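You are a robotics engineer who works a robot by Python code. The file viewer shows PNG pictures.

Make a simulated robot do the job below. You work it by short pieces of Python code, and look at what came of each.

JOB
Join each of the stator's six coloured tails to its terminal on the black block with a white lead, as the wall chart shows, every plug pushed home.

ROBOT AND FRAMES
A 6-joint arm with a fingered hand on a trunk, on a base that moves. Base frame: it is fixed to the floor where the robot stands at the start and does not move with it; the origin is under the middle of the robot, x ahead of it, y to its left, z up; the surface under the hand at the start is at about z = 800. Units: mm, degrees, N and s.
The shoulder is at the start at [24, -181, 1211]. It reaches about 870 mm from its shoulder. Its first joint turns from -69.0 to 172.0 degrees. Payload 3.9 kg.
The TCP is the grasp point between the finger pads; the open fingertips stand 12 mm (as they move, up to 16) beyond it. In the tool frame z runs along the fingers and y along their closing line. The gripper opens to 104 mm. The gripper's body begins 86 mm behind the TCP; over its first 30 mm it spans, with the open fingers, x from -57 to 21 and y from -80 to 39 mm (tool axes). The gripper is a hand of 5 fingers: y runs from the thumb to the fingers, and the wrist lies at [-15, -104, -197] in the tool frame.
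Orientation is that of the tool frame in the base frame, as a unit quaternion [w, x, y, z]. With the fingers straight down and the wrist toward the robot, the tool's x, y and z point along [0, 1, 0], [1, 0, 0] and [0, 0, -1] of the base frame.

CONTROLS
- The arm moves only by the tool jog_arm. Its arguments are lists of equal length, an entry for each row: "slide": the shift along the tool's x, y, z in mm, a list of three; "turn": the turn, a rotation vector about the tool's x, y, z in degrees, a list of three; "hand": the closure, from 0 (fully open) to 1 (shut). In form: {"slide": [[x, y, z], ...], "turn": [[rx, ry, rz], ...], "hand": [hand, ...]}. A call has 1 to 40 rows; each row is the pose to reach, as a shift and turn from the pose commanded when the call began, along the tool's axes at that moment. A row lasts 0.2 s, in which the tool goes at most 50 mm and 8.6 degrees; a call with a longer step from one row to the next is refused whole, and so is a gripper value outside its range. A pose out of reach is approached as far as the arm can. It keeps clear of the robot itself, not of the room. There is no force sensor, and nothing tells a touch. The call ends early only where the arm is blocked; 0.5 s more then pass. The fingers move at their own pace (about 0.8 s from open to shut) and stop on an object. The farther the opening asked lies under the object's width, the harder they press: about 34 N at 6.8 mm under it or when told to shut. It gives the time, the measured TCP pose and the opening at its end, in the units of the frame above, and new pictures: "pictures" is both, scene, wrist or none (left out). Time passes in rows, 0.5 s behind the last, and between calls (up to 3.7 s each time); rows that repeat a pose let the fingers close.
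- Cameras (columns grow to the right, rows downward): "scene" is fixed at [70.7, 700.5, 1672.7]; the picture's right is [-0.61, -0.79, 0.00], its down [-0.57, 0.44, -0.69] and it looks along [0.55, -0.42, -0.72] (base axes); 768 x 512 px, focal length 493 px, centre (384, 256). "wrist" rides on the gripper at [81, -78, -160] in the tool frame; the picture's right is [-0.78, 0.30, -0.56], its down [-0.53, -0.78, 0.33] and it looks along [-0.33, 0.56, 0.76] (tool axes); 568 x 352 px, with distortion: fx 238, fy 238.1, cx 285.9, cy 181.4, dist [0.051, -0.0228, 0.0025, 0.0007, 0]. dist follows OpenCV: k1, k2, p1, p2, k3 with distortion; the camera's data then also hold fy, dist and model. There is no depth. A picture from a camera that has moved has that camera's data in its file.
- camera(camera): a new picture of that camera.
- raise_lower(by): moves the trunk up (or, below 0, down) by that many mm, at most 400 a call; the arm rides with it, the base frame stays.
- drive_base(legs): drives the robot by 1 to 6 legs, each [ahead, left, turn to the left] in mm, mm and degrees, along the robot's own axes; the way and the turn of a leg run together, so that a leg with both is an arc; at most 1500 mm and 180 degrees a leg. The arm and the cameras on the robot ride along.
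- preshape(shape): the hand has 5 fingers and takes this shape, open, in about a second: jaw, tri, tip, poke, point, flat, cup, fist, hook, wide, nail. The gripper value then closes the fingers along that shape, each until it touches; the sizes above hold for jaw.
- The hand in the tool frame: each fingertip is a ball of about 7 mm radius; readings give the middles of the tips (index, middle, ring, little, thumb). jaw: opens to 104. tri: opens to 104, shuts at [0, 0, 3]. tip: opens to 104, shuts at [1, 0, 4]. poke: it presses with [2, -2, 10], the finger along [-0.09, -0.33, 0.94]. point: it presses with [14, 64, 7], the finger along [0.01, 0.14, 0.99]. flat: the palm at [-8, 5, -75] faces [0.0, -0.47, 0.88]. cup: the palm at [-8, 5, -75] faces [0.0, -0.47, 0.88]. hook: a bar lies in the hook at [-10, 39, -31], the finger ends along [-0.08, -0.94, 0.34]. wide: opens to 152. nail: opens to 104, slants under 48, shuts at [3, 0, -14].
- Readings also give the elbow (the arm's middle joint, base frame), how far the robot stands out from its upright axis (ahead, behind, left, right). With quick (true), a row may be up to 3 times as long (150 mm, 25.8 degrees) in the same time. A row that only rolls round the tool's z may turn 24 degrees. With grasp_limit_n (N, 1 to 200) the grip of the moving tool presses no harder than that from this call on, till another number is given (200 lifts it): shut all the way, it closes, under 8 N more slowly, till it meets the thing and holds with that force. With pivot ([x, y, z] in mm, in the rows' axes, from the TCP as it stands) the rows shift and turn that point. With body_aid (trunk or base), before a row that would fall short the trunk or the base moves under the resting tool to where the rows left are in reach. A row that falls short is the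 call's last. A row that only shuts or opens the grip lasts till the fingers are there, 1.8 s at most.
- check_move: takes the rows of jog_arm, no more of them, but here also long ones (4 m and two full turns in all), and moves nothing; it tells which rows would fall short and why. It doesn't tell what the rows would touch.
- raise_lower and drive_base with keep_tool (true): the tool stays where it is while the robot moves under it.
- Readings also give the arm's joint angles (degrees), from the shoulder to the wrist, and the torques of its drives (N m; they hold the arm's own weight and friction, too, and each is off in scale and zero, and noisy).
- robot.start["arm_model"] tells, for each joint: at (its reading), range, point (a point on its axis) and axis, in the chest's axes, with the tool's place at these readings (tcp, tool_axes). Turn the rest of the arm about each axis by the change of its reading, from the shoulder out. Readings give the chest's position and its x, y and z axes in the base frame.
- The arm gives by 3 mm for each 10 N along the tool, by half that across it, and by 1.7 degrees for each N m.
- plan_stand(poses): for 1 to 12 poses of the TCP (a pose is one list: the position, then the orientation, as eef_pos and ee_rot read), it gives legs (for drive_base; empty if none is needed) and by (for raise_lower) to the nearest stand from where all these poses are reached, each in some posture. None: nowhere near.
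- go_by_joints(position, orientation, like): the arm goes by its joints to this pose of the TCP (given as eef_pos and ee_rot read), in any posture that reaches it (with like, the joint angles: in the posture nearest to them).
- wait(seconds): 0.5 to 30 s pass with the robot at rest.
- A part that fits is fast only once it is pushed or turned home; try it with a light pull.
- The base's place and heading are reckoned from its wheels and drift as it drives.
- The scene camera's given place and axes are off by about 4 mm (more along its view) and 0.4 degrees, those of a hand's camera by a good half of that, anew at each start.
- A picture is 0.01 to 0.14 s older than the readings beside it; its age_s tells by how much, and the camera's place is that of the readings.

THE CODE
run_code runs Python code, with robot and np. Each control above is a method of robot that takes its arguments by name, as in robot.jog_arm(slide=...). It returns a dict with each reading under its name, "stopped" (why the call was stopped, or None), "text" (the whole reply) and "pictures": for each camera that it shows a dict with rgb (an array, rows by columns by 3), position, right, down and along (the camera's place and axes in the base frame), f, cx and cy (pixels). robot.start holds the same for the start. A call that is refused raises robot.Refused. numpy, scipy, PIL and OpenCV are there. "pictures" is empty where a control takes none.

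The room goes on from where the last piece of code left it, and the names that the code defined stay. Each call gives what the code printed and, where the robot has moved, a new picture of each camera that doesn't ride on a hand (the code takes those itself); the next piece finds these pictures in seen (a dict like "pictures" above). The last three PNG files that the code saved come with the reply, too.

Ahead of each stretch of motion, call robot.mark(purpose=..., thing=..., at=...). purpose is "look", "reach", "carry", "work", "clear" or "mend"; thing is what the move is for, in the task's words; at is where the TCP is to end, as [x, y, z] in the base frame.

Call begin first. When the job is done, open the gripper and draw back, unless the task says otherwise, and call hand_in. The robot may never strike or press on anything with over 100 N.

Request:
begin()

```text
The code runs in /workdir/runs/start0.
time: 0.0
eef_pos: [604.6, 80.6, 1249.5]
ee_rot: [0.001, 0.707, 0.707, 0.0]
finger_gap: 103.8
shape: jaw
fingertips: [[4.8, 58.1, 2.9], [-11.0, 59.2, 3.7], [-28.2, 58.9, -0.1], [-43.2, 57.0, -19.0], [0.2, -59.0, 1.9]]
joint angles: [87.9, -22.3, 0.0, 63.1, 163.7, 112.2, -169.4]
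joint torques: [16.71, 0.85, 0.61, 5.21, 0.5, -0.66, -0.03]
elbow: [332.5, -54.4, 1213.2]
trunk travel left (down, up): [-316.0, 141.0]
robot x, y, heading: [-0.2, -0.4, -0.0]
stands out: [680.0, 284.0, 284.0, 284.0]
chest position: [-12.9, -0.8, 1212.1]
chest axes: [[0.9984, 0.0, -0.0558], [0.0, 1.0, 0.0006], [0.0558, -0.0006, 0.9984]]
at 0 s; pictures: scene
```

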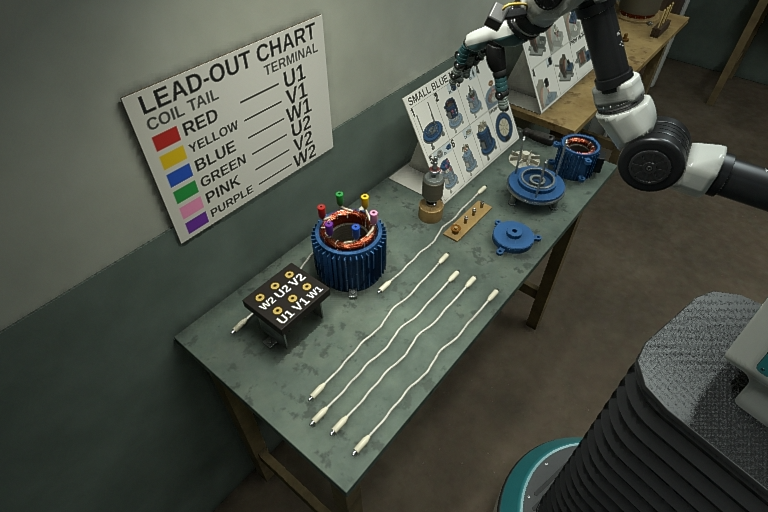

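```python
import numpy as np, cv2, json
from PIL import Image
print({k:v for k,v in robot.start.items() if k not in('pictures','text')})
s=robot.start['pictures']['scene']
print({k:v for k,v in s.items() if k!='rgb'})
def save(a,name,sc=1,box=None):
    if box is not None: a=a[box[1]:box[3],box[0]:box[2]]
    if sc!=1: a=cv2.resize(a,None,fx=sc,fy=sc,interpolation=cv2.INTER_CUBIC)
    Image.fromarray(a).save(name)
save(s['rgb'],'a.png',5,(210,170,430,370))
save(s['rgb'],'b.png',4,(280,170,540,470))
w=robot.camera(camera='wrist')
print(w['text'])
wp=w['pictures']['wrist']
print({k:v for k,v in wp.items() if k!='rgb'})
save(wp['rgb'],'c.png',2)
```

```text
{'stopped': None, 'time': 0.0, 'eef_pos': [604.6, 80.6, 1249.5], 'ee_rot': [0.001, 0.707, 0.707, 0.0], 'finger_gap': 103.8, 'shape': 'jaw', 'fingertips': [[4.8, 58.1, 2.9], [-11.0, 59.2, 3.7], [-28.2, 58.9, -0.1], [-43.2, 57.0, -19.0], [0.2, -59.0, 1.9]], 'joint angles': [87.9, -22.3, 0.0, 63.1, 163.7, 112.2, -169.4], 'joint torques': [16.71, 0.85, 0.61, 5.21, 0.5, -0.66, -0.03], 'elbow': [332.5, -54.4, 1213.2], 'trunk travel left (down, up)': [-316.0, 141.0], 'robot x, y, heading': [-0.2, -0.4, -0.0], 'stands out': [680.0, 284.0, 284.0, 284.0], 'chest position': [-12.9, -0.8, 1212.1], 'chest axes': [[0.9984, 0.0, -0.0558], [0.0, 1.0, 0.0006], [0.0558, -0.0006, 0.9984]], 'arm_model': {'at': [87.95, -22.35, 0.0, 63.11, 163.72, 112.23, -169.38], 'range': [[-66.0, 170.0], [-23.0, 147.0], [0.0, 0.0], [2.0, 144.0], [-164.0, 164.0], [-115.0, 115.0], [-172.0, 172.0]], 'point': [[37.3, -110.8, 1.0], [37.3, -180.5, 1.1], [129.1, -142.8, -2.0], [344.3, -54.7, 20.6], [411.9, -27.8, 91.3], [495.7, 68.4, 264.5], [531.4, 68.2, 222.6]], 'axis': [[0.0, -1.0, 0.0006], [-0.0337, -0.0006, -0.9994], [0.0, 0.0, 0.0], [0.38, -0.9249, -0.0122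], [0.4482, 0.1725, 0.8771], [-0.1379, 0.9828, -0.1228], [0.648, -0.0042, -0.7616]], 'slides': [False, False, False, False, False, False, False], 'tcp': [611.7, 82.5, 73.7], 'tool_axes': [[0.0025, 1.0, -0.0034], [0.9982, -0.0023, 0.0592], [0.0592, -0.0036, -0.9982]]}}
{'position': array([  70.7,  700.5, 1672.7]), 'right': array([-0.6068, -0.7948,  0.    ]), 'down': array([-0.5729,  0.4374, -0.6931]), 'along': array([ 0.5509, -0.4206, -0.7208]), 'f': 493.0, 'cx': 384.0, 'cy': 256.0, 'age_s': 0.112}
taken
{'position': array([ 526.5,  161.3, 1408.1]), 'right': array([ 0.2946, -0.7757,  0.558 ]), 'down': array([-0.778 , -0.5339, -0.3314]), 'along': array([ 0.5549, -0.3365, -0.7608]), 'f': 238.0, 'cx': 285.9, 'cy': 181.4, 'fy': 238.1, 'dist': array([ 0.051 , -0.0228,  0.0025,  0.0007,  0.    ]), 'model': 'radial', 'age_s': 0.049}
at 0 s; pictures: a.png, b.png, c.png
```

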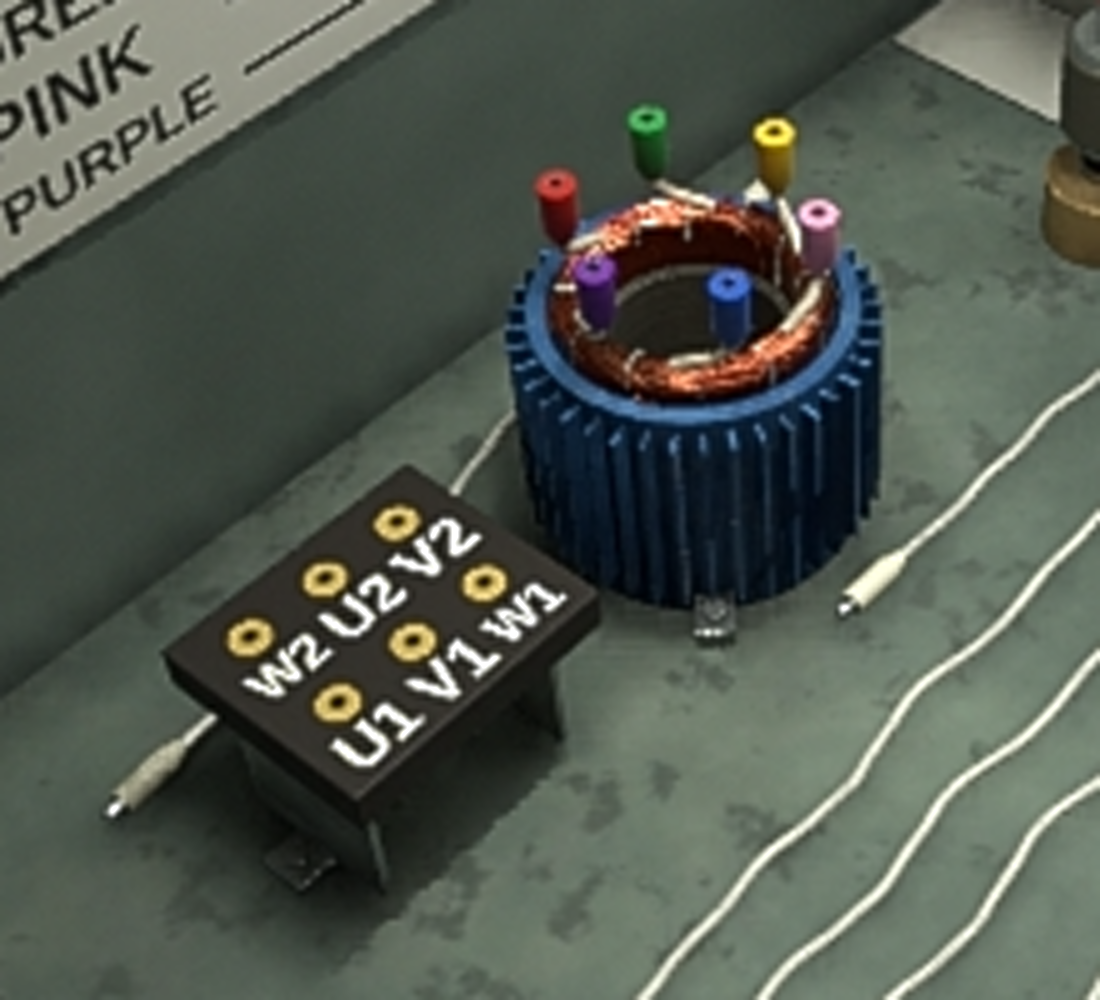

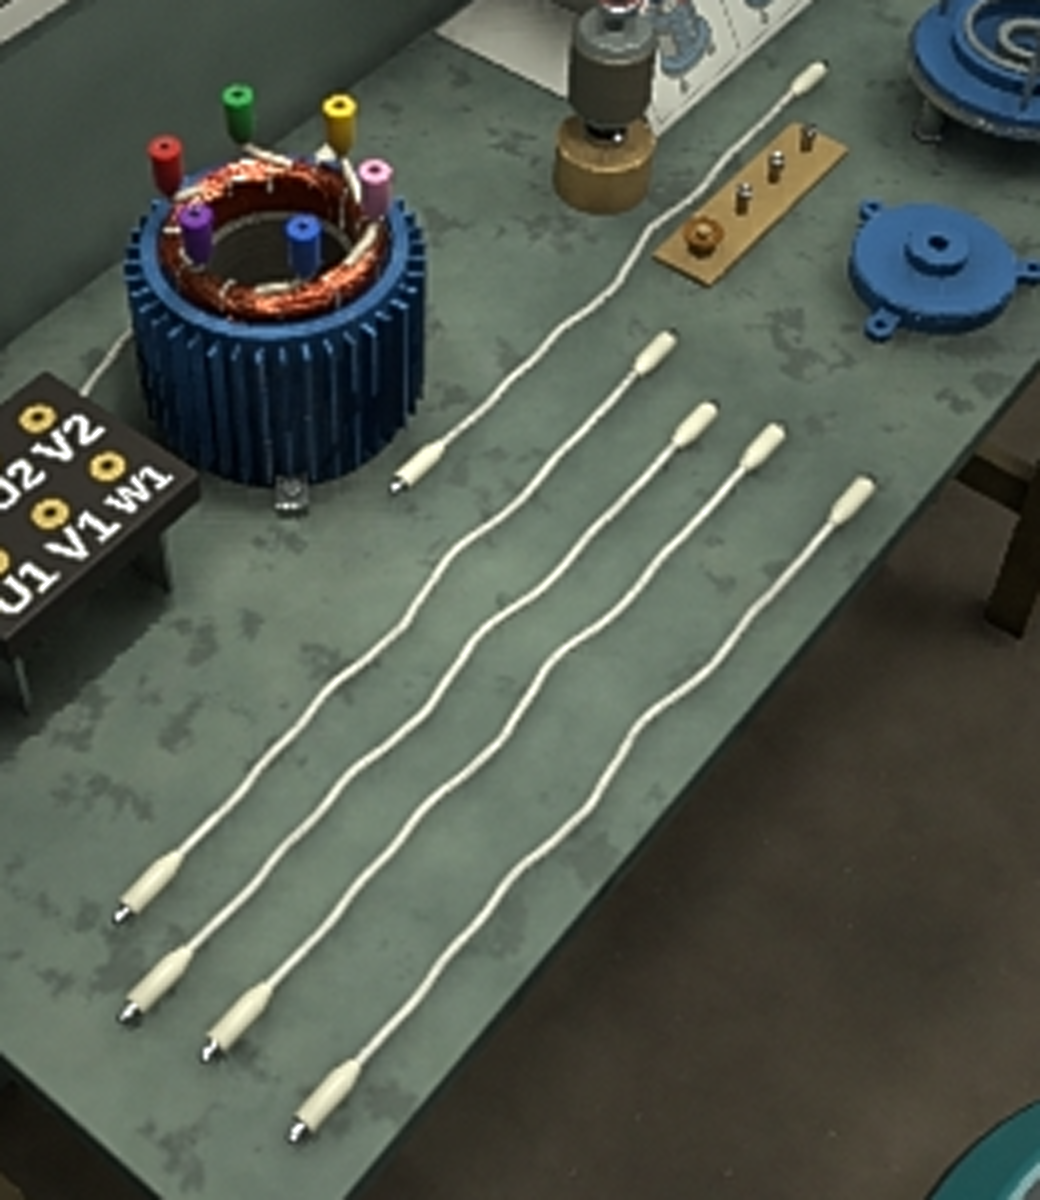

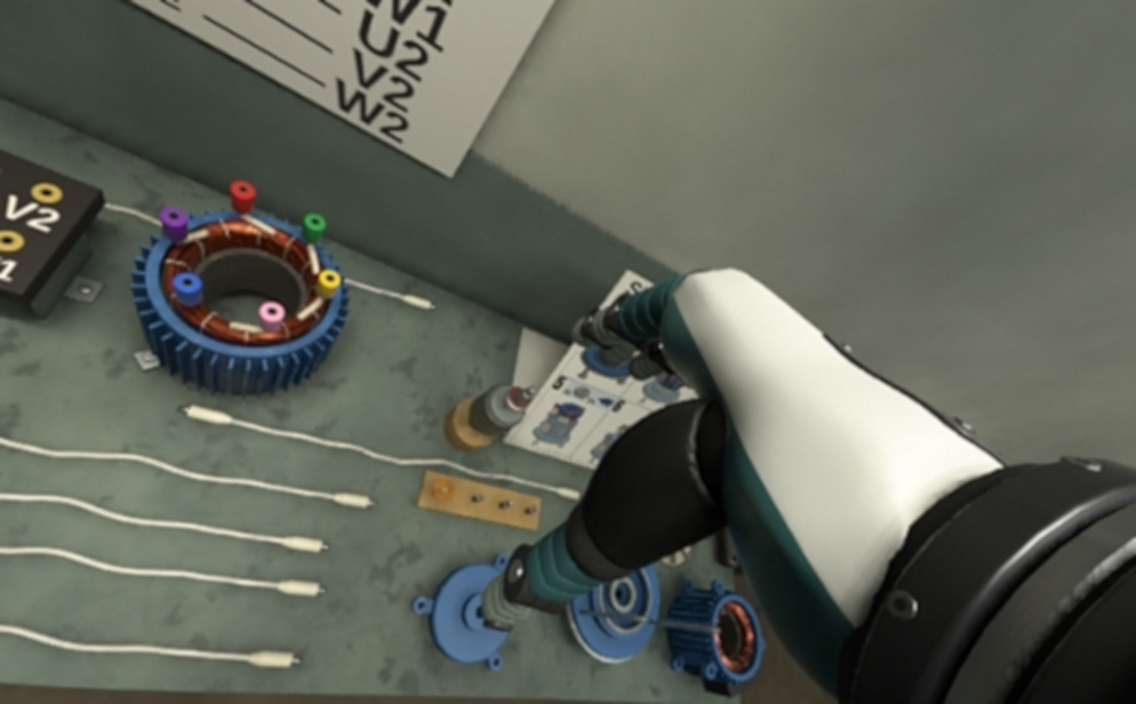

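```python
save(s['rgb'],'a.png',4,(110,0,350,250))
save(wp['rgb'],'b.png',6,(0,70,230,230))
save(wp['rgb'],'c.png',6,(60,190,310,352))
def ray(c,u,v):
    if 'dist' in c:
        K=np.array([[c['f'],0,c['cx']],[0,c['fy'],c['cy']],[0,0,1.]])
        p=cv2.undistortPoints(np.array([[[u,v]]],float),K,np.array(c['dist'],float))[0,0]
        x,y=p
    else:
        x=(u-c['cx'])/c['f']; y=(v-c['cy'])/c['f']
    d=x*np.array(c['right'])+y*np.array(c['down'])+np.array(c['along'])
    return np.array(c['position'],float),d/np.linalg.norm(d)
def onz(c,u,v,z):
    o,d=ray(c,u,v); return o+d*(z-o[2])/d[2]
def tri(obs):
    A=np.zeros((3,3));b=np.zeros(3);R=[]
    for c,u,v in obs:
        o,d=ray(c,u,v);M=np.eye(3)-np.outer(d,d);A+=M;b+=M@o;R.append((M,o))
    p=np.linalg.solve(A,b)
    return p,[round(float(np.linalg.norm(M@(p-o))),1) for M,o in R]
def proj(c,P):
    P=np.atleast_2d(np.array(P,float))-np.array(c['position'])
    X=np.stack([P@c['right'],P@c['down'],P@c['along']],1)
    if 'dist' in c:
        K=np.array([[c['f'],0,c['cx']],[0,c['fy'],c['cy']],[0,0,1.]])
        return cv2.projectPoints(X,np.zeros(3),np.zeros(3),K,np.array(c['dist'],float))[0][:,0]
    return np.stack([c['cx']+c['f']*X[:,0]/X[:,2],c['cy']+c['f']*X[:,1]/X[:,2]],1)
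np.set_printoptions(precision=1,suppress=True,linewidth=160)
S=lambda x,y:(210+(x+.5)/5-.5,170+(y+.5)/5-.5)
S2=lambda x,y:(280+(x+.5)/4-.5,170+(y+.5)/4-.5)
W=lambda x,y:((x+.5)/2-.5,(y+.5)/2-.5)
for n,a,b in [('red',S(556,184),W(243,190)),('green',S(648,119),W(314,223)),('yellow',S(774,131),W(329,280)),('pink',S(818,212),W(272,313)),('blue',S(729,281),W(187,285)),('purple',S(595,268),W(174,217)),('V2',S(397,523),W(46,193)),('W1',S(485,582),W(9,241)),
 ('l5 pin',S2(395,489),W(181,409)),('l5 R',S2(810,78),W(568,494)),('l4R',S2(656,353),W(351,501)),('l3R',S2(695,424),W(304,544)),('l2R',S2(762,447),W(300,589)),('l1R',S2(852,501),W(272,660))]:
    print(n,*tri([(s,*a),(wp,*b)]))
```

```text
red [789.2 319.3 988.5] [2.0, 2.0]
green [800.3 264.5 989.6] [2.4, 2.4]
yellow [758.9 225.7 990.3] [2.9, 2.9]
pink [705.9 241.4 989.3] [2.5, 2.5]
blue [692.4 296.  989.9] [3.1, 3.1]
purple [734.4 335.  988.8] [1.9, 1.9]
V2 [734.7 441.3 903.8] [1.7, 1.7]
W1 [685.4 428.5 903.1] [1.7, 1.7]
l5 pin [645.8 276.3 812. ] [1.0, 1.0]
l5 R [ 757.9 -162.6  824.8] [0.2, 0.2]
l4R [632.4  91.1 817.2] [0.5, 0.5]
l3R [578.3 109.1 813.9] [0.6, 0.6]
l2R [541.9  89.8 813.3] [1.0, 1.0]
l1R [482.7  78.3 813.3] [0.4, 0.4]
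at 0 s; pictures: a.png, b.png, c.png
```

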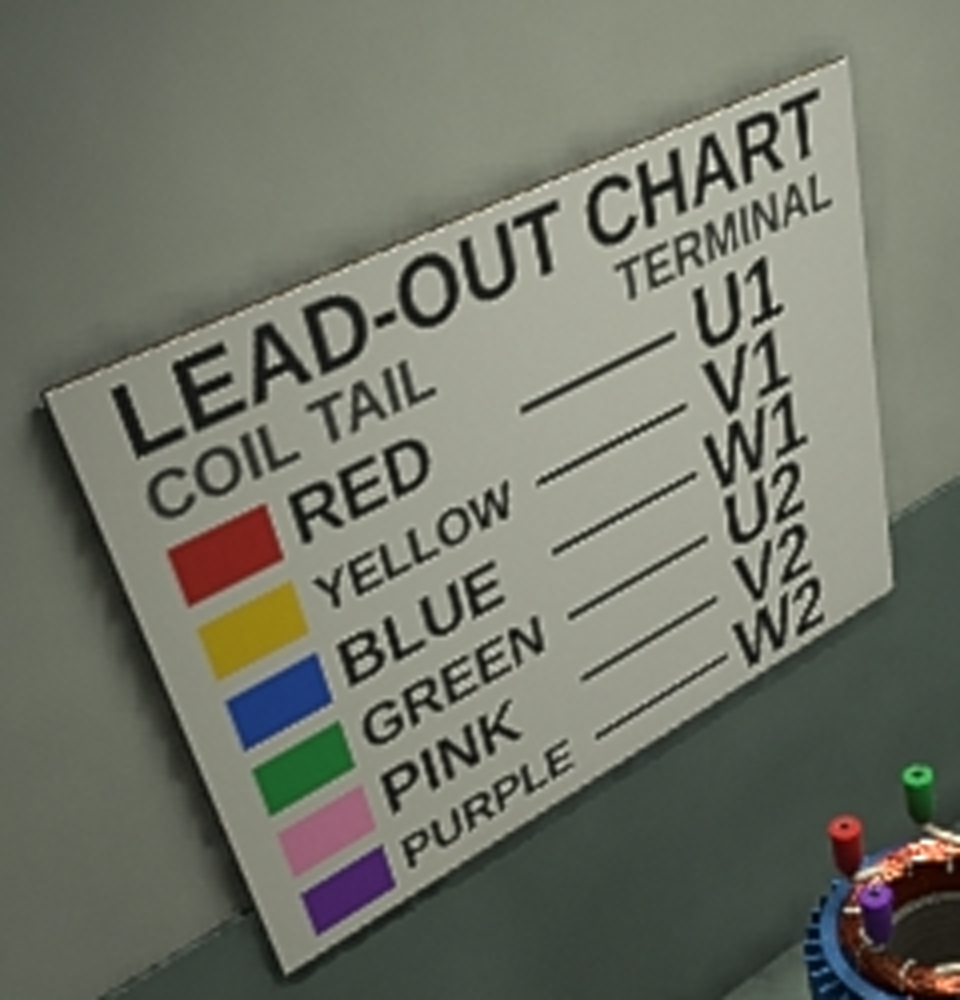

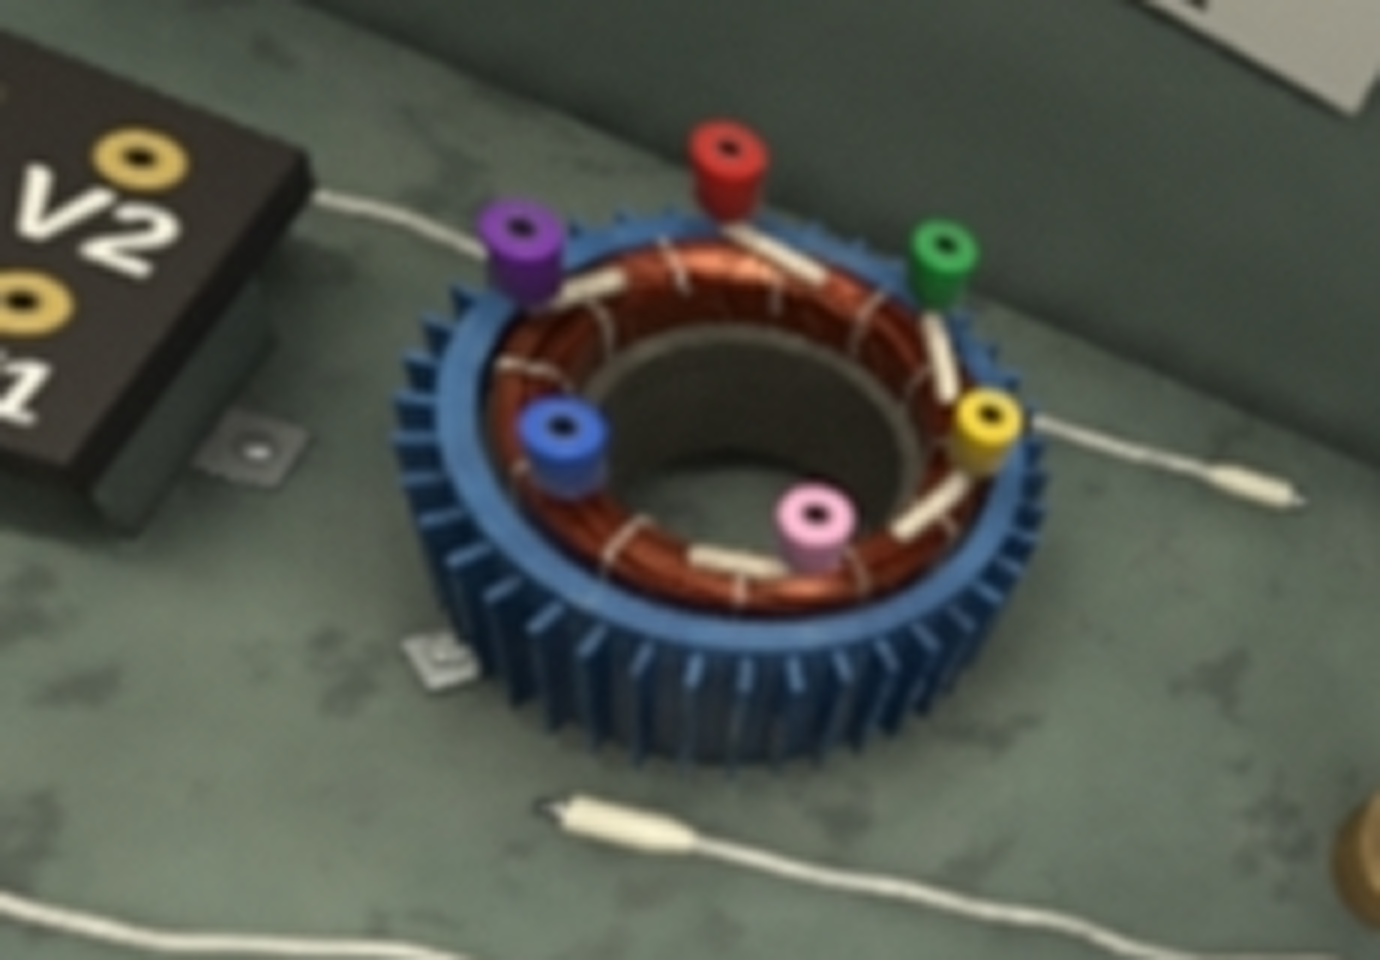

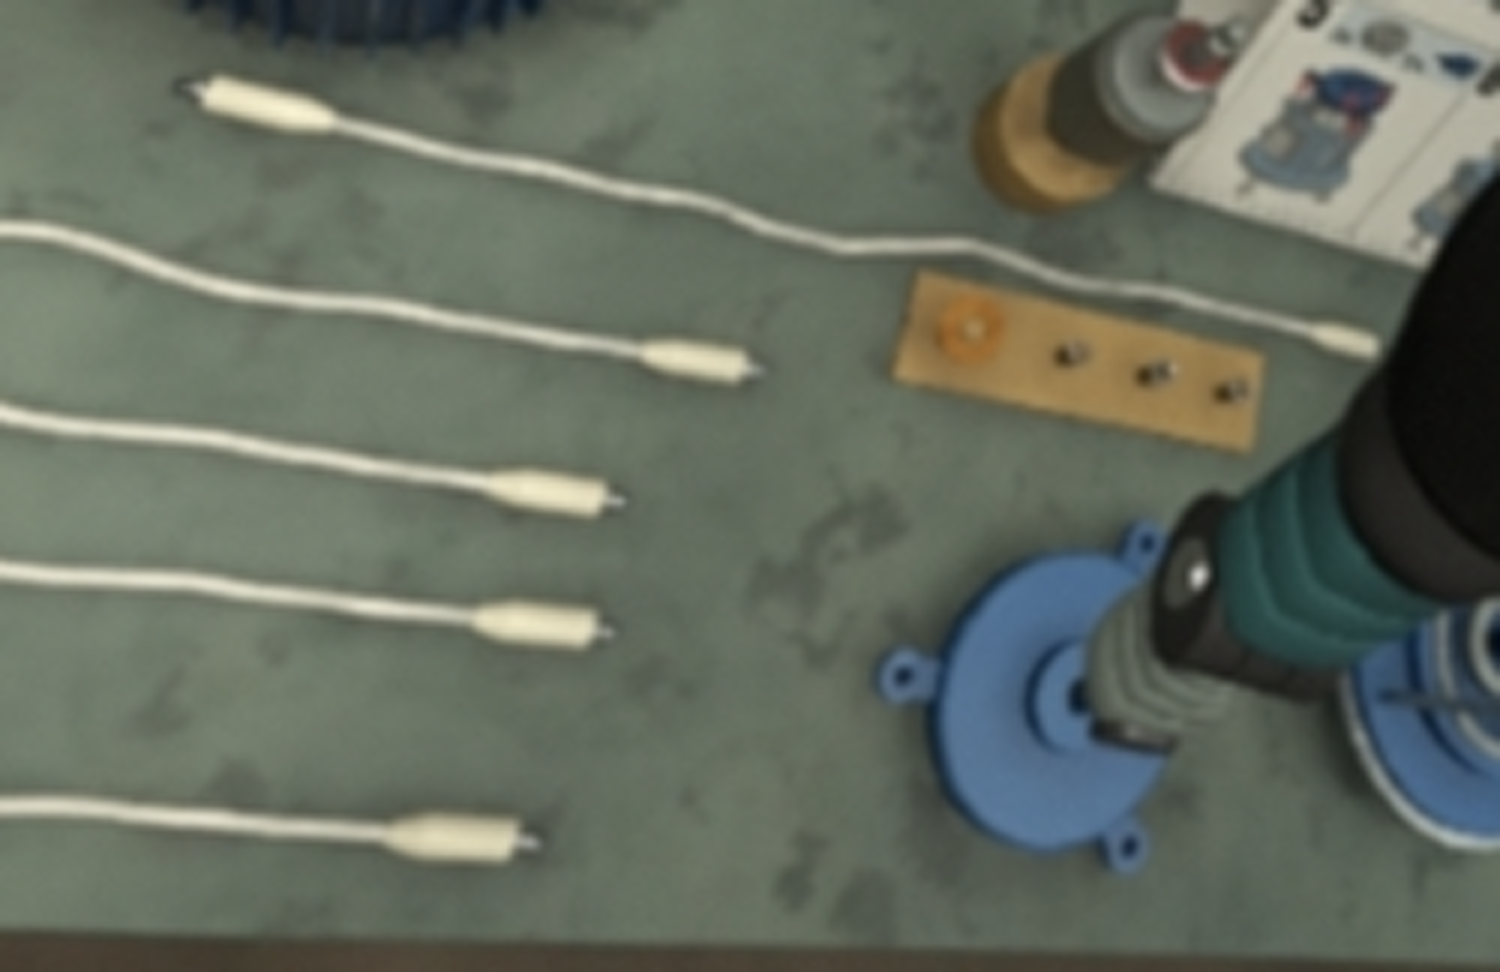

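```python
import time
def avg(cam,n=8):
    ps=[robot.camera(camera=cam)['pictures'][cam] for i in range(n)]
    c=dict(ps[0]); c['raw']=ps[0]['rgb']
    m=np.mean([p['rgb'].astype(np.float32) for p in ps],0)
    c['sd']=float(np.std(ps[0]['rgb'].astype(float)-ps[-1]['rgb']))
    c['rgb']=np.clip(m+.5,0,255).astype(np.uint8); c['fl']=m
    return c
t0=time.time();s0=avg('scene');w0=avg('wrist');print(s0['sd'],w0['sd'],time.time()-t0)
def top(c,z,xr=(400,1000),yr=(-350,700),sc=1.4,grid=50):
    xs=np.arange(xr[1],xr[0],-1/sc); ys=np.arange(yr[1],yr[0],-1/sc)
    Y,X=np.meshgrid(ys,xs)
    uv=proj(c,np.stack([X.ravel(),Y.ravel(),np.full(X.size,z)],1)).astype(np.float32)
    im=cv2.remap(c['rgb'],uv[:,0].reshape(X.shape),uv[:,1].reshape(X.shape),cv2.INTER_CUBIC)
    if grid:
        for x in range(int(np.ceil(xr[0]/grid)*grid),int(xr[1]),grid):
            r=int(round((xr[1]-x)*sc)); cv2.putText(im,str(x),(2,r-2),0,.4,(255,255,0))
            for y in range(int(np.ceil(yr[0]/grid)*grid),int(yr[1]),grid):
                q=int(round((yr[1]-y)*sc)); cv2.drawMarker(im,(q,r),(255,255,0),cv2.MARKER_CROSS,5)
        for y in range(int(np.ceil(yr[0]/grid)*grid),int(yr[1]),grid):
            q=int(round((yr[1]-y)*sc)); cv2.putText(im,str(y),(q-10,12),0,.4,(255,255,0))
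    return im
save(top(s0,805),'a.png');save(top(w0,805),'b.png')
save(s0['rgb'],'c.png',12,(295,370,385,465))
```

```text
1.126488293643993 3.058435442364351 10.6687650680542
at 0 s; pictures: a.png, b.png, c.png
```

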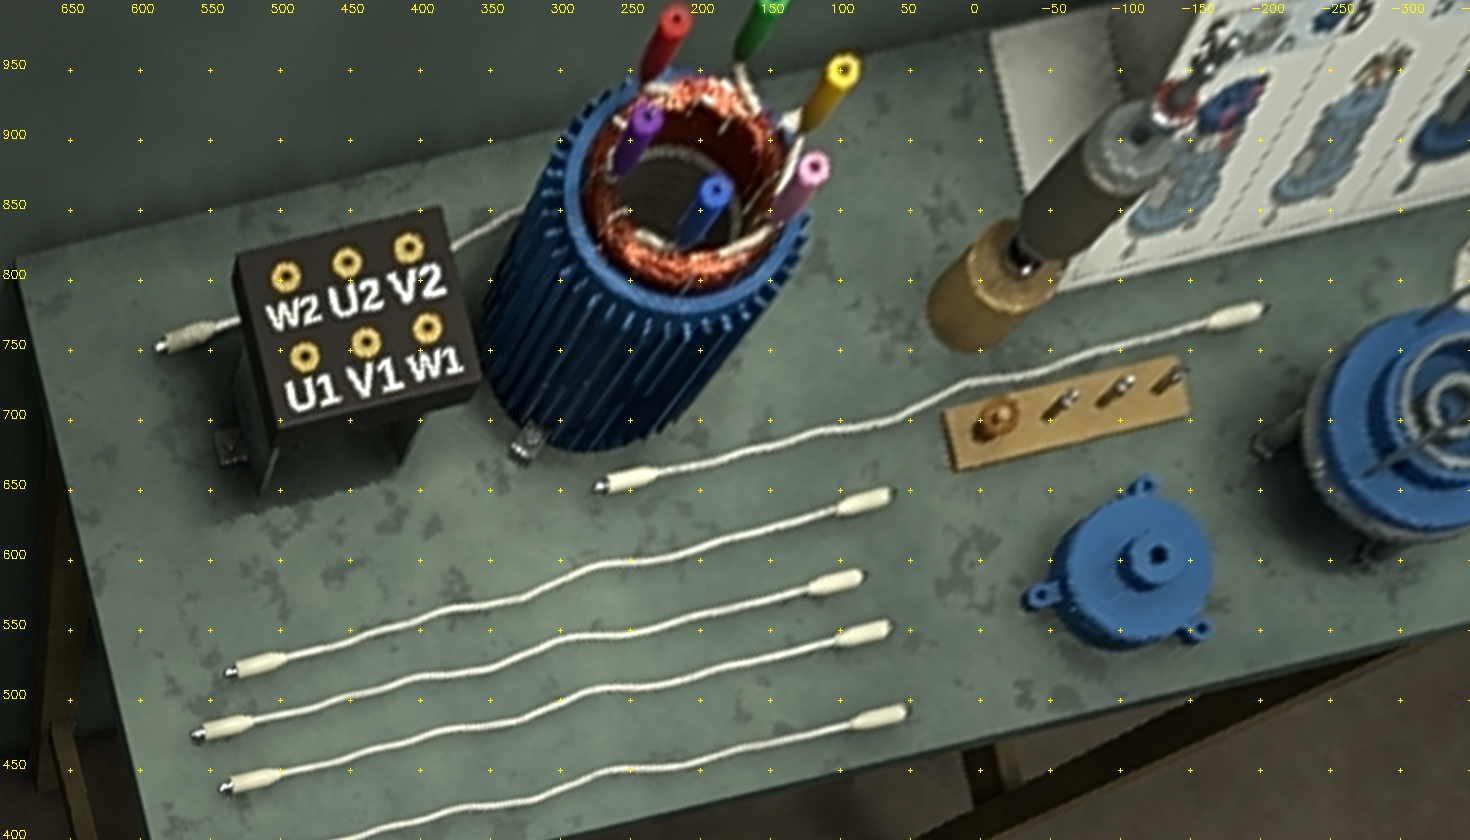

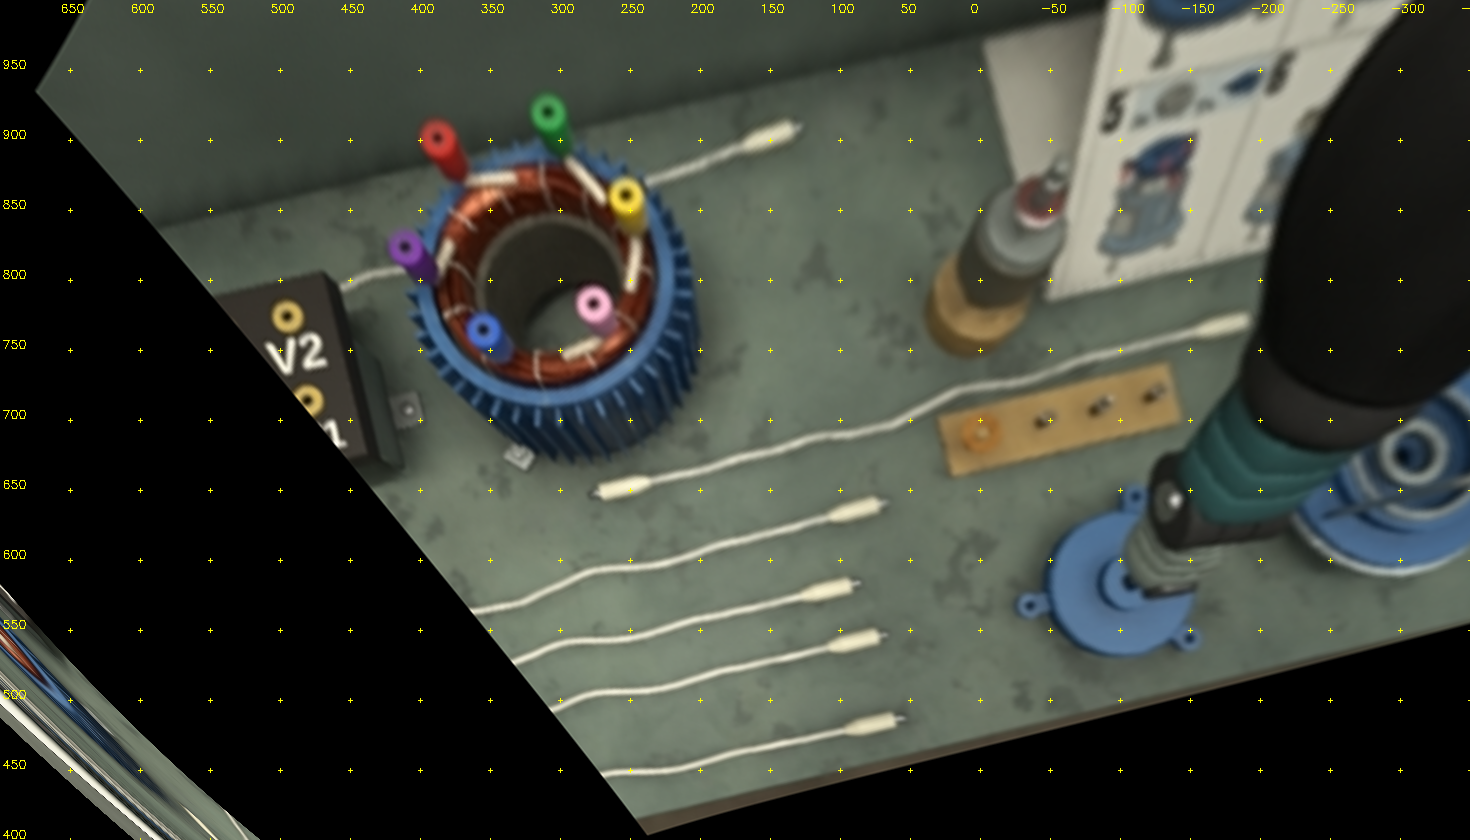

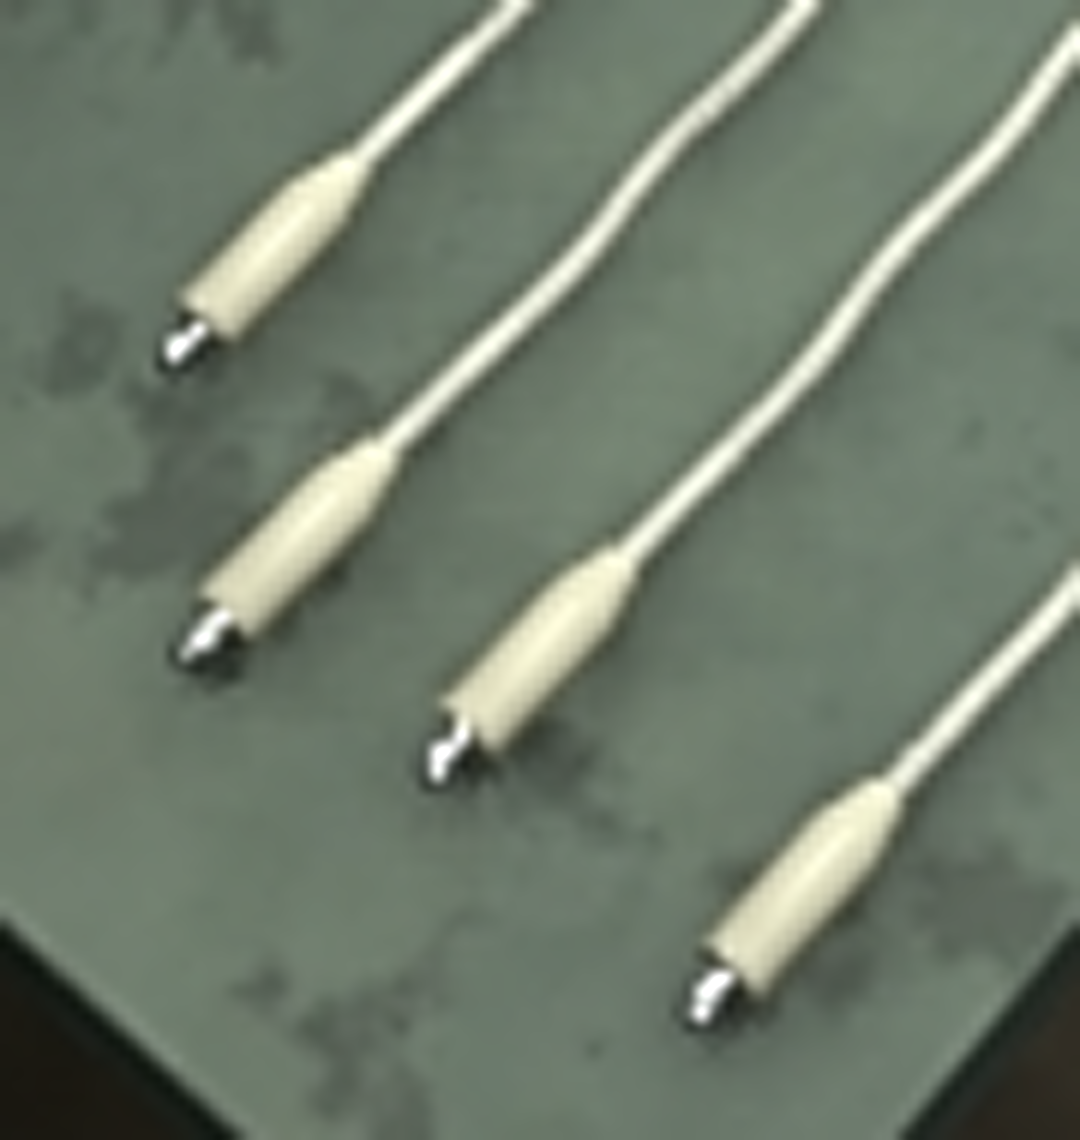

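```python
from scipy.spatial.transform import Rotation as Rot
from scipy.optimize import least_squares
AM=robot.start['arm_model']
JI=[0,1,3,4,5,6]
Q0=np.array(AM['at'])[JI]; PT=np.array(AM['point'])[JI]; AX=np.array(AM['axis'])[JI]; AX/=np.linalg.norm(AX,axis=1)[:,None]
RNG=np.array(AM['range'])[JI]
T0p=np.array(AM['tcp']); T0R=Rot.from_matrix(np.array(AM['tool_axes']).T).as_matrix()
def rod(a,t):
    K=np.array([[0,-a[2],a[1]],[a[2],0,-a[0]],[-a[1],a[0],0]]); return np.eye(3)+np.sin(t)*K+(1-np.cos(t))*K@K
def fk(q,full=False):
    R=np.eye(3);p=np.zeros(3);pts=[];axs=[]
    for i in range(6):
        pts.append(R@PT[i]+p);axs.append(R@AX[i])
        Ri=rod(AX[i],np.radians(q[i]-Q0[i])); p=p+R@(PT[i]-Ri@PT[i]); R=R@Ri
    if full: return R@T0p+p,R@T0R,np.array(pts),np.array(axs)
    return R@T0p+p,R@T0R
def ik1(p,R,q,it=40):
    q=np.array(q,float)
    for k in range(it):
        pp,RR,pts,axs=fk(q,True)
        e=np.r_[p-pp,200*Rot.from_matrix(R@RR.T).as_rotvec()]
        if np.linalg.norm(e)<.05: return q,0.
        J=np.vstack([np.cross(axs,pp-pts).T,200*axs.T])
        dq=np.degrees(J.T@np.linalg.solve(J@J.T+25*np.eye(6),e))
        m=np.abs(dq).max()
        q+=dq*min(1,25/m)
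    return q,np.linalg.norm(e)
def margin(q): return np.minimum(q-RNG[:,0],RNG[:,1]-q)
print(fk([0,0,0,0,0,0],True))
print('scene map')
def AB(p): 
    return np.array([p[0]*ca+p[1]*sa,-p[0]*sa+p[1]*ca,p[2]])
# bench edges
e1=onz(s0,175,338,800);e2=onz(s0,346,490,800);e3=onz(s0,617,165,800);e4=onz(s0,390,178,800)
print(e1,e2,e3,e4)
ang=np.arctan2(e3[0]-e2[0],e2[1]-e3[1]);print(np.degrees(ang), np.degrees(np.arctan2(e4[0]-e1[0],e1[1]-e4[1])))
ca,sa=np.cos(ang),np.sin(ang)
for e in(e1,e2,e3,e4):print(AB(e))
for n,xy in [('BL',(163,652)),('BR',(407,464)),('FR',(599,592)),('FL',(357,801)),('W2',(250,637)),('U2',(325,579)),('V2',(397,523)),('U1',(337,703)),('V1',(412,641)),('W1',(485,582))]:
    p=onz(s0,*S(*xy),900);print(n,p,AB(p))
for n,xy in [('L6 face',(122,797)),('L6 tail',(185,742))]:
    p=onz(s0,*S(*xy),806);print(n,p,AB(p))
save(s0['rgb'],'a.png',4,(380,20,660,270))
save(s0['rgb'],'b.png',3,(400,250,768,512))
```

```text
(array([   3.7, -227.8, -853.4]), array([[-0. ,  0.8, -0.6],
       [ 1. , -0. , -0. ],
       [-0. , -0.6, -0.8]]), array([[  37.3, -110.8,    1. ],
       [  37.4, -180.5,    1. ],
       [  68. , -180.8, -329.9],
       [  38.3, -180.8, -426.9],
       [  38.6, -242.7, -632.9],
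       [  38.7, -242.7, -688. ]]), array([[ 0., -1.,  0.],
       [-1., -0., -0.],
       [ 0., -1.,  0.],
       [ 0., -0., -1.],
       [ 0., -1.,  0.],
       [ 0., -0., -1.]]))
scene map
[814.8 689.1 800. ] [341.5 574.4 800. ] [ 615.1 -590.4  800. ] [976.3 -12.7 800. ]
13.220832070865006 12.9575858224855
[950.8 484.5 800. ]
[463.8 481.  800. ]
[ 463.8 -715.4  800. ]
[ 947.5 -235.7  800. ]
BL [736.4 549.5 900. ] [842.6 366.5 900. ]
BR [767.3 419.9 900. ] [843.  233.3 900. ]
FR [656.9 393.6 900. ] [729.5 232.9 900. ]
FL [625.4 523.3 900. ] [728.5 366.4 900. ]
W2 [722.2 518.2 900. ] [821.6 339.3 900. ]
U2 [731.1 479.3 900. ] [821.4 299.4 900. ]
V2 [740.2 440.3 900. ] [821.3 259.4 900. ]
U1 [671.4 506.6 900. ] [769.5 339.6 900. ]
V1 [680.8 467.4 900. ] [769.7 299.3 900. ]
W1 [689.8 427.9 900. ] [769.4 258.8 900. ]
L6 face [755.6 580.5 806. ] [868.3 392.3 806. ]
L6 tail [765.8 545.9 806. ] [870.3 356.3 806. ]
at 0 s; pictures: a.png, b.png
```

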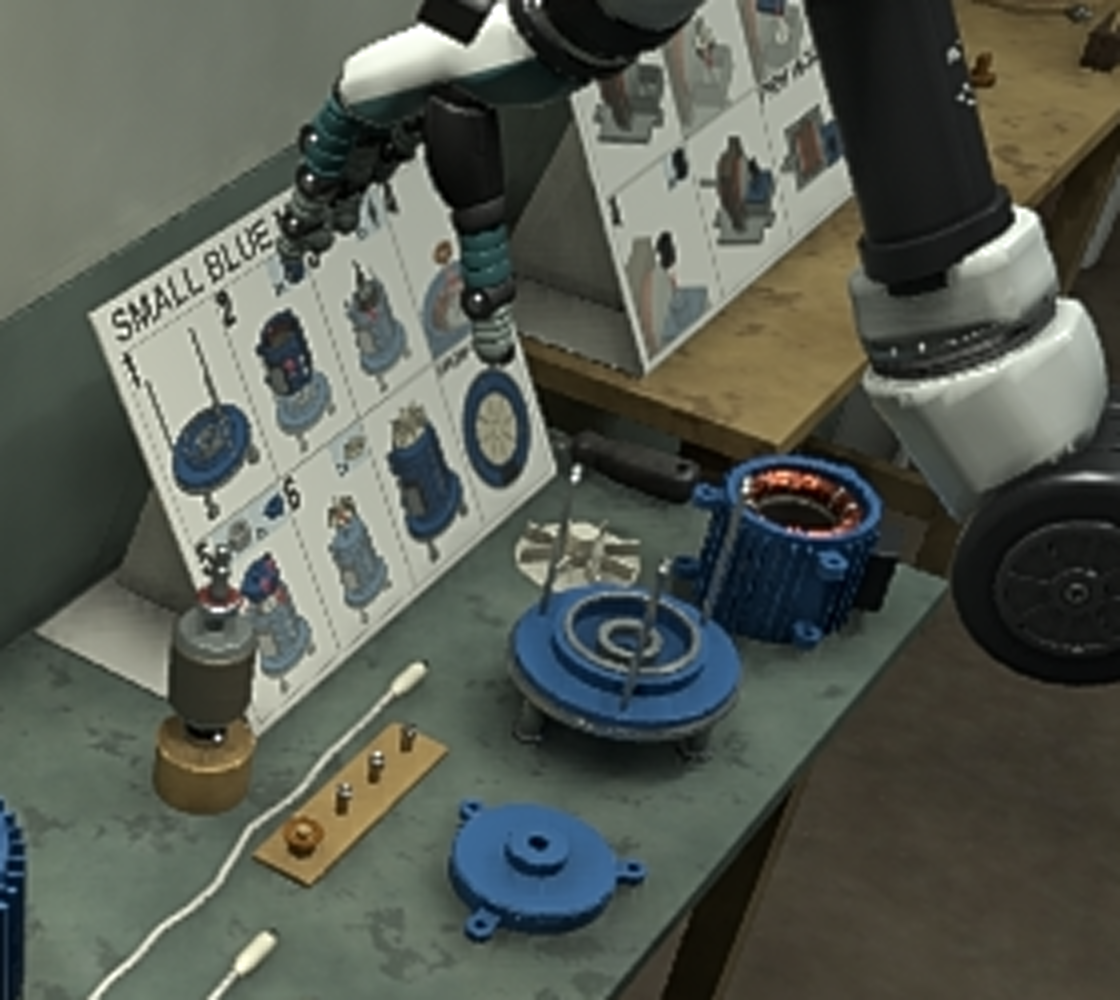

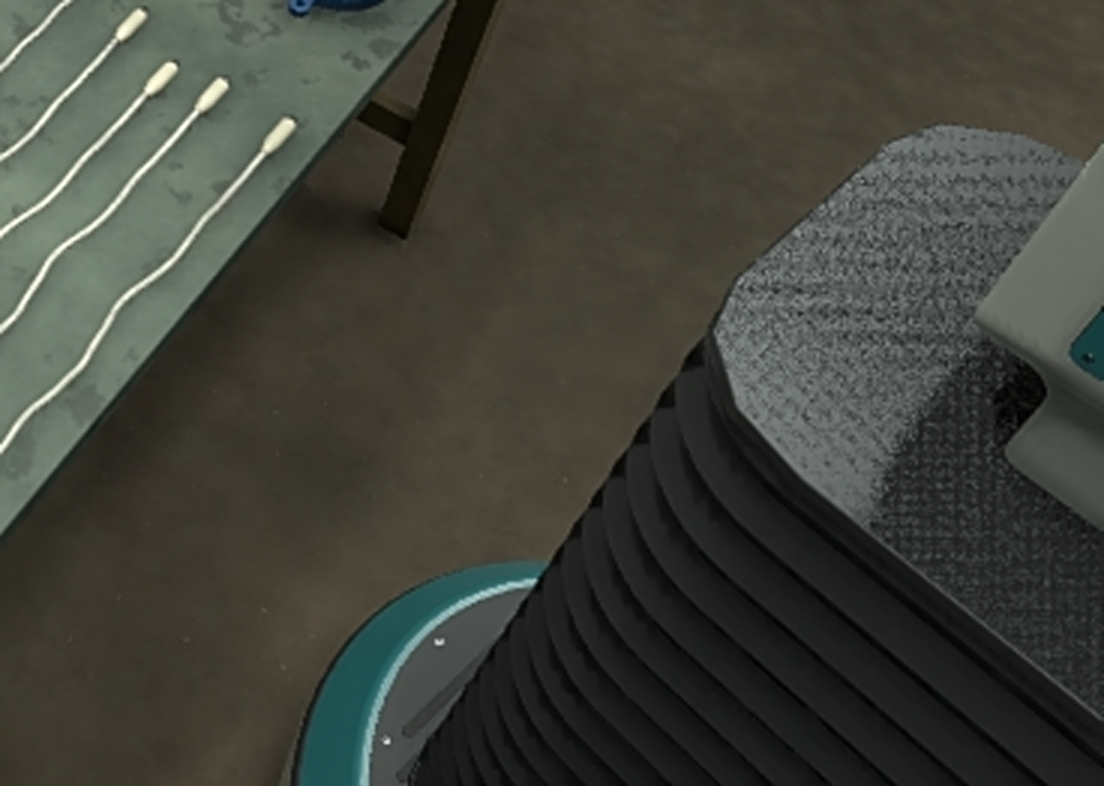

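```python
ang=np.radians(13.1);ca,sa=np.cos(ang),np.sin(ang)
RT=np.array([[ca,-sa,0],[sa,ca,0],[0,0,1]])
def XY(a,b,z): return RT@np.array([a,b,z],float)
DN=np.array([0,0,-1.])
def hd(deg): return RT@np.array([np.cos(np.radians(deg)),np.sin(np.radians(deg)),0])
def Rpd(p,d,th):
    t=np.radians(th); x=p*np.cos(t)-d*np.sin(t); z=p*np.sin(t)+d*np.cos(t); return np.stack([x,np.cross(z,x),z],1)
def Rpick(deg,th): return Rpd(hd(deg),DN,th)
def Rins(deg,th): return Rpd(DN,hd(deg),th)
CH0p=np.array(robot.start['chest position']);CH0R=np.array(robot.start['chest axes']).T
def Rz(d): return rod(np.array([0,0,1.]),np.radians(d))
def chest(x,y,h,up): return Rz(h)@CH0p+np.array([x,y,up]),Rz(h)@CH0R
seeds=[[40,10,60,j5,j6,j7] for j5 in(-120,-40,40,120) for j6 in(-70,70) for j7 in (-90,90)]
def ikall(p,R,ch):
    pc=ch[1].T@(p-ch[0]);Rc=ch[1].T@R;out=[]
    for sd in seeds:
        q,e=ik1(pc,Rc,sd,30)
        if e<.5:
            q=(q+180)%360-180
            if q[2]>0 and not any(np.abs(q-o).max()<2 for o in out): out.append(q)
    return out
th=30
poses={'pickL4':(XY(630,380,810),Rpick(90,th)),'pickL1':(XY(485,400,810),Rpick(90,th)),'pickL6':(XY(870,378,810),Rpick(90,15)),
'U2':(XY(821,299,925),Rins(-30,th)),'U1':(XY(770,339,925),Rins(-30,th)),'W2-70':(XY(821,339,925),Rins(-70,th)),
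'pickR4':(XY(600,-20,810),Rpick(-100,th)),'pickR1':(XY(500,0,810),Rpick(-110,th)),'pickfront':(XY(520,200,810),Rpick(180,th)),
'green':(XY(840,70,1015),Rins(15,th)),'blue':(XY(742,126,1015),Rins(0,th)),'yel':(XY(790,43,1015),Rins(45,th))}
for (a,b,h) in [(150,400,0),(150,300,25),(150,450,-20),(150,200,50)]:
    p=XY(a,b,0);ch=chest(p[0],p[1],h+13.1,130)
    print('stand',a,b,h)
    for n,(P,R) in poses.items():
        print('  ',n,[(list(np.round(q).astype(int).tolist()),int(margin(q).min())) for q in ikall(P,R,ch) if margin(q).min()>-25])
```

```text
stand 150 400 0
   pickL4 [([6, -16, 88, 13, -54, 1], 6), ([7, 0, 78, -146, 46, 174], -2)]
   pickL1 [([-18, -4, 101, -148, 45, 172], 0), ([-19, -28, 110, 11, -55, -12], -4)]
   pickL6 []
   U2 [([25, -17, 72, -4, -28, -83], 6), ([25, -2, 68, -159, 25, 84], 5)]
   U1 [([16, -25, 81, -10, -29, -86], -1), ([16, -8, 81, -168, 29, 88], -4)]
   W2-70 [([45, -22, 21, -98, -47, 31], 0), ([40, -22, 52, 106, 48, 175], -2)]
   pickR4 []
   pickR1 [([32, 9, 45, -8, -117, -158], -2), ([31, 22, 48, 176, 119, 12], -12)]
   pickfront [([27, 9, 63, 47, -114, -76], 0), ([30, 17, 42, -133, 106, 85], 9)]
   green [([60, 26, 33, 80, -80, -154], 17)]
   blue [([16, 30, 101, 70, -57, -110], 42), ([19, 32, 76, -92, 54, 43], 55)]
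   yel []
stand 150 300 25
   pickL4 [([-2, 11, 91, -160, 40, -149], 4), ([-2, -9, 95, 0, -45, 30], 13)]
   pickL1 [([-23, -3, 109, -171, 37, -152], -7), ([-23, -30, 109, -5, -38, 14], -6)]
   pickL6 []
   U2 [([16, -4, 80, -31, -30, -40], 19), ([15, 14, 88, 172, 36, 132], -8)]
   U1 [([10, -12, 85, -41, -30, -39], 10), ([10, 5, 97, 164, 40, 132], 0)]
   W2-70 [([39, -12, 37, -82, -60, 25], 11), ([36, -9, 64, 113, 64, 178], -6)]
   pickR4 [([23, 23, 52, 11, -121, -150], -5), ([24, 35, 46, -165, 117, 19], -1)]
   pickR1 [([2, 26, 84, 34, -129, -125], -14), ([4, 38, 68, -142, 120, 41], -4)]
   pickfront [([2, 28, 91, 73, -95, -52], 19), ([4, 31, 66, -105, 91, 105], 23)]
   green [([4, 65, 83, 121, -42, -135], 36), ([8, 54, 61, -55, 53, 22], 58)]
   blue [([-29, 65, 109, -12, -2, -2], 35), ([-31, 88, 100, -120, -10, 128], 35), ([-29, 65, 108, -16, -1, 3], 36)]
   yel [([24, 60, 56, 120, -91, -160], 12), ([29, 53, 29, -70, 99, -2], 15)]
stand 150 450 -20
   pickL4 [([15, -25, 74, 14, -58, -15], -2), ([15, -11, 64, -147, 51, 155], 11)]
   pickL1 [([-12, -32, 103, 13, -66, -28], -8), ([-12, -11, 93, -146, 57, 152], 12)]
   pickL6 []
   U2 [([34, -27, 54, 10, -27, -107], -4), ([35, -16, 42, -135, 20, 44], 6)]
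   U1 [([21, -35, 70, 4, -32, -111], -11), ([21, -21, 63, -150, 26, 54], 2)]
   W2-70 []
   pickR4 []
   pickR1 []
   pickfront []
   green []
   blue [([38, 5, 77, 62, -76, -129], 28), ([40, 11, 52, -107, 70, 28], 33)]
   yel []
stand 150 200 50
   pickL4 [([-8, 1, 96, -17, -41, 69], 23), ([-8, 23, 99, -178, 45, -107], -14)]
   pickL1 [([-21, -24, 102, -38, -32, 65], -1), ([-22, -1, 113, 163, 45, -113], 1)]
   pickL6 [([34, 28, 41, -165, 37, -141], 0), ([34, 16, 43, -5, -39, 54], 39)]
   U2 [([6, 14, 85, -42, -43, -6], 36), ([6, 31, 98, 160, 53, 166], 3)]
   U1 [([6, 4, 88, -51, -45, -8], 26), ([5, 21, 103, 153, 57, 162], 10)]
   W2-70 [([36, 3, 44, -67, -73, 27], 25), ([34, 9, 68, 124, 80, -175], -2)]
   pickR4 [([-9, 44, 82, 62, -115, -114], 0), ([-6, 50, 59, -121, 109, 44], 6)]
   pickR1 [([-27, 48, 102, 76, -103, -93], 12), ([-23, 51, 77, -105, 99, 64], 15)]
   pickfront [([-23, 47, 103, 92, -59, -40], 40), ([-20, 43, 78, -80, 64, 114], 45)]
   green []
   blue []
   yel []
at 0 s; pictures: none, as the robot has not moved
```

```python
robot.mark(purpose='reach',thing='left plug of the white lead nearest the block',at=[527,513,810])
r=robot.preshape(shape='tip');print(r['text'])
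w1=avg('wrist',2);s1=avg('scene',2)
save(w1['rgb'],'a.png',2);save(s1['rgb'],'b.png',6,(430,0,600,130))
```

```text
time: 0.9
eef_pos: [604.3, 80.3, 1249.5]
ee_rot: [0.0, 0.707, 0.707, -0.001]
finger_gap: 103.3
shape: tip
fingertips: [[0.4, 58.0, 4.1], [-8.0, -4.3, -41.9], [-24.9, -6.5, -50.2], [-35.7, -10.8, -56.3], [0.2, -59.0, 1.9]]
joint angles: [87.9, -22.3, 0.0, 63.2, 163.8, 112.3, -169.4]
joint torques: [17.35, 1.36, 0.75, 4.4, 0.56, -0.67, -0.06]
elbow: [332.8, -56.7, 1212.7]
trunk travel left (down, up): [-316.0, 141.0]
robot x, y, heading: [-0.2, -0.4, -0.0]
stands out: [671.0, 284.0, 284.0, 284.0]
chest position: [-12.9, -0.8, 1212.1]
chest axes: [[0.9984, 0.0, -0.0558], [0.0, 1.0, 0.0007], [0.0558, -0.0007, 0.9984]]
at 1 s; pictures: scene, a.png, b.png
```

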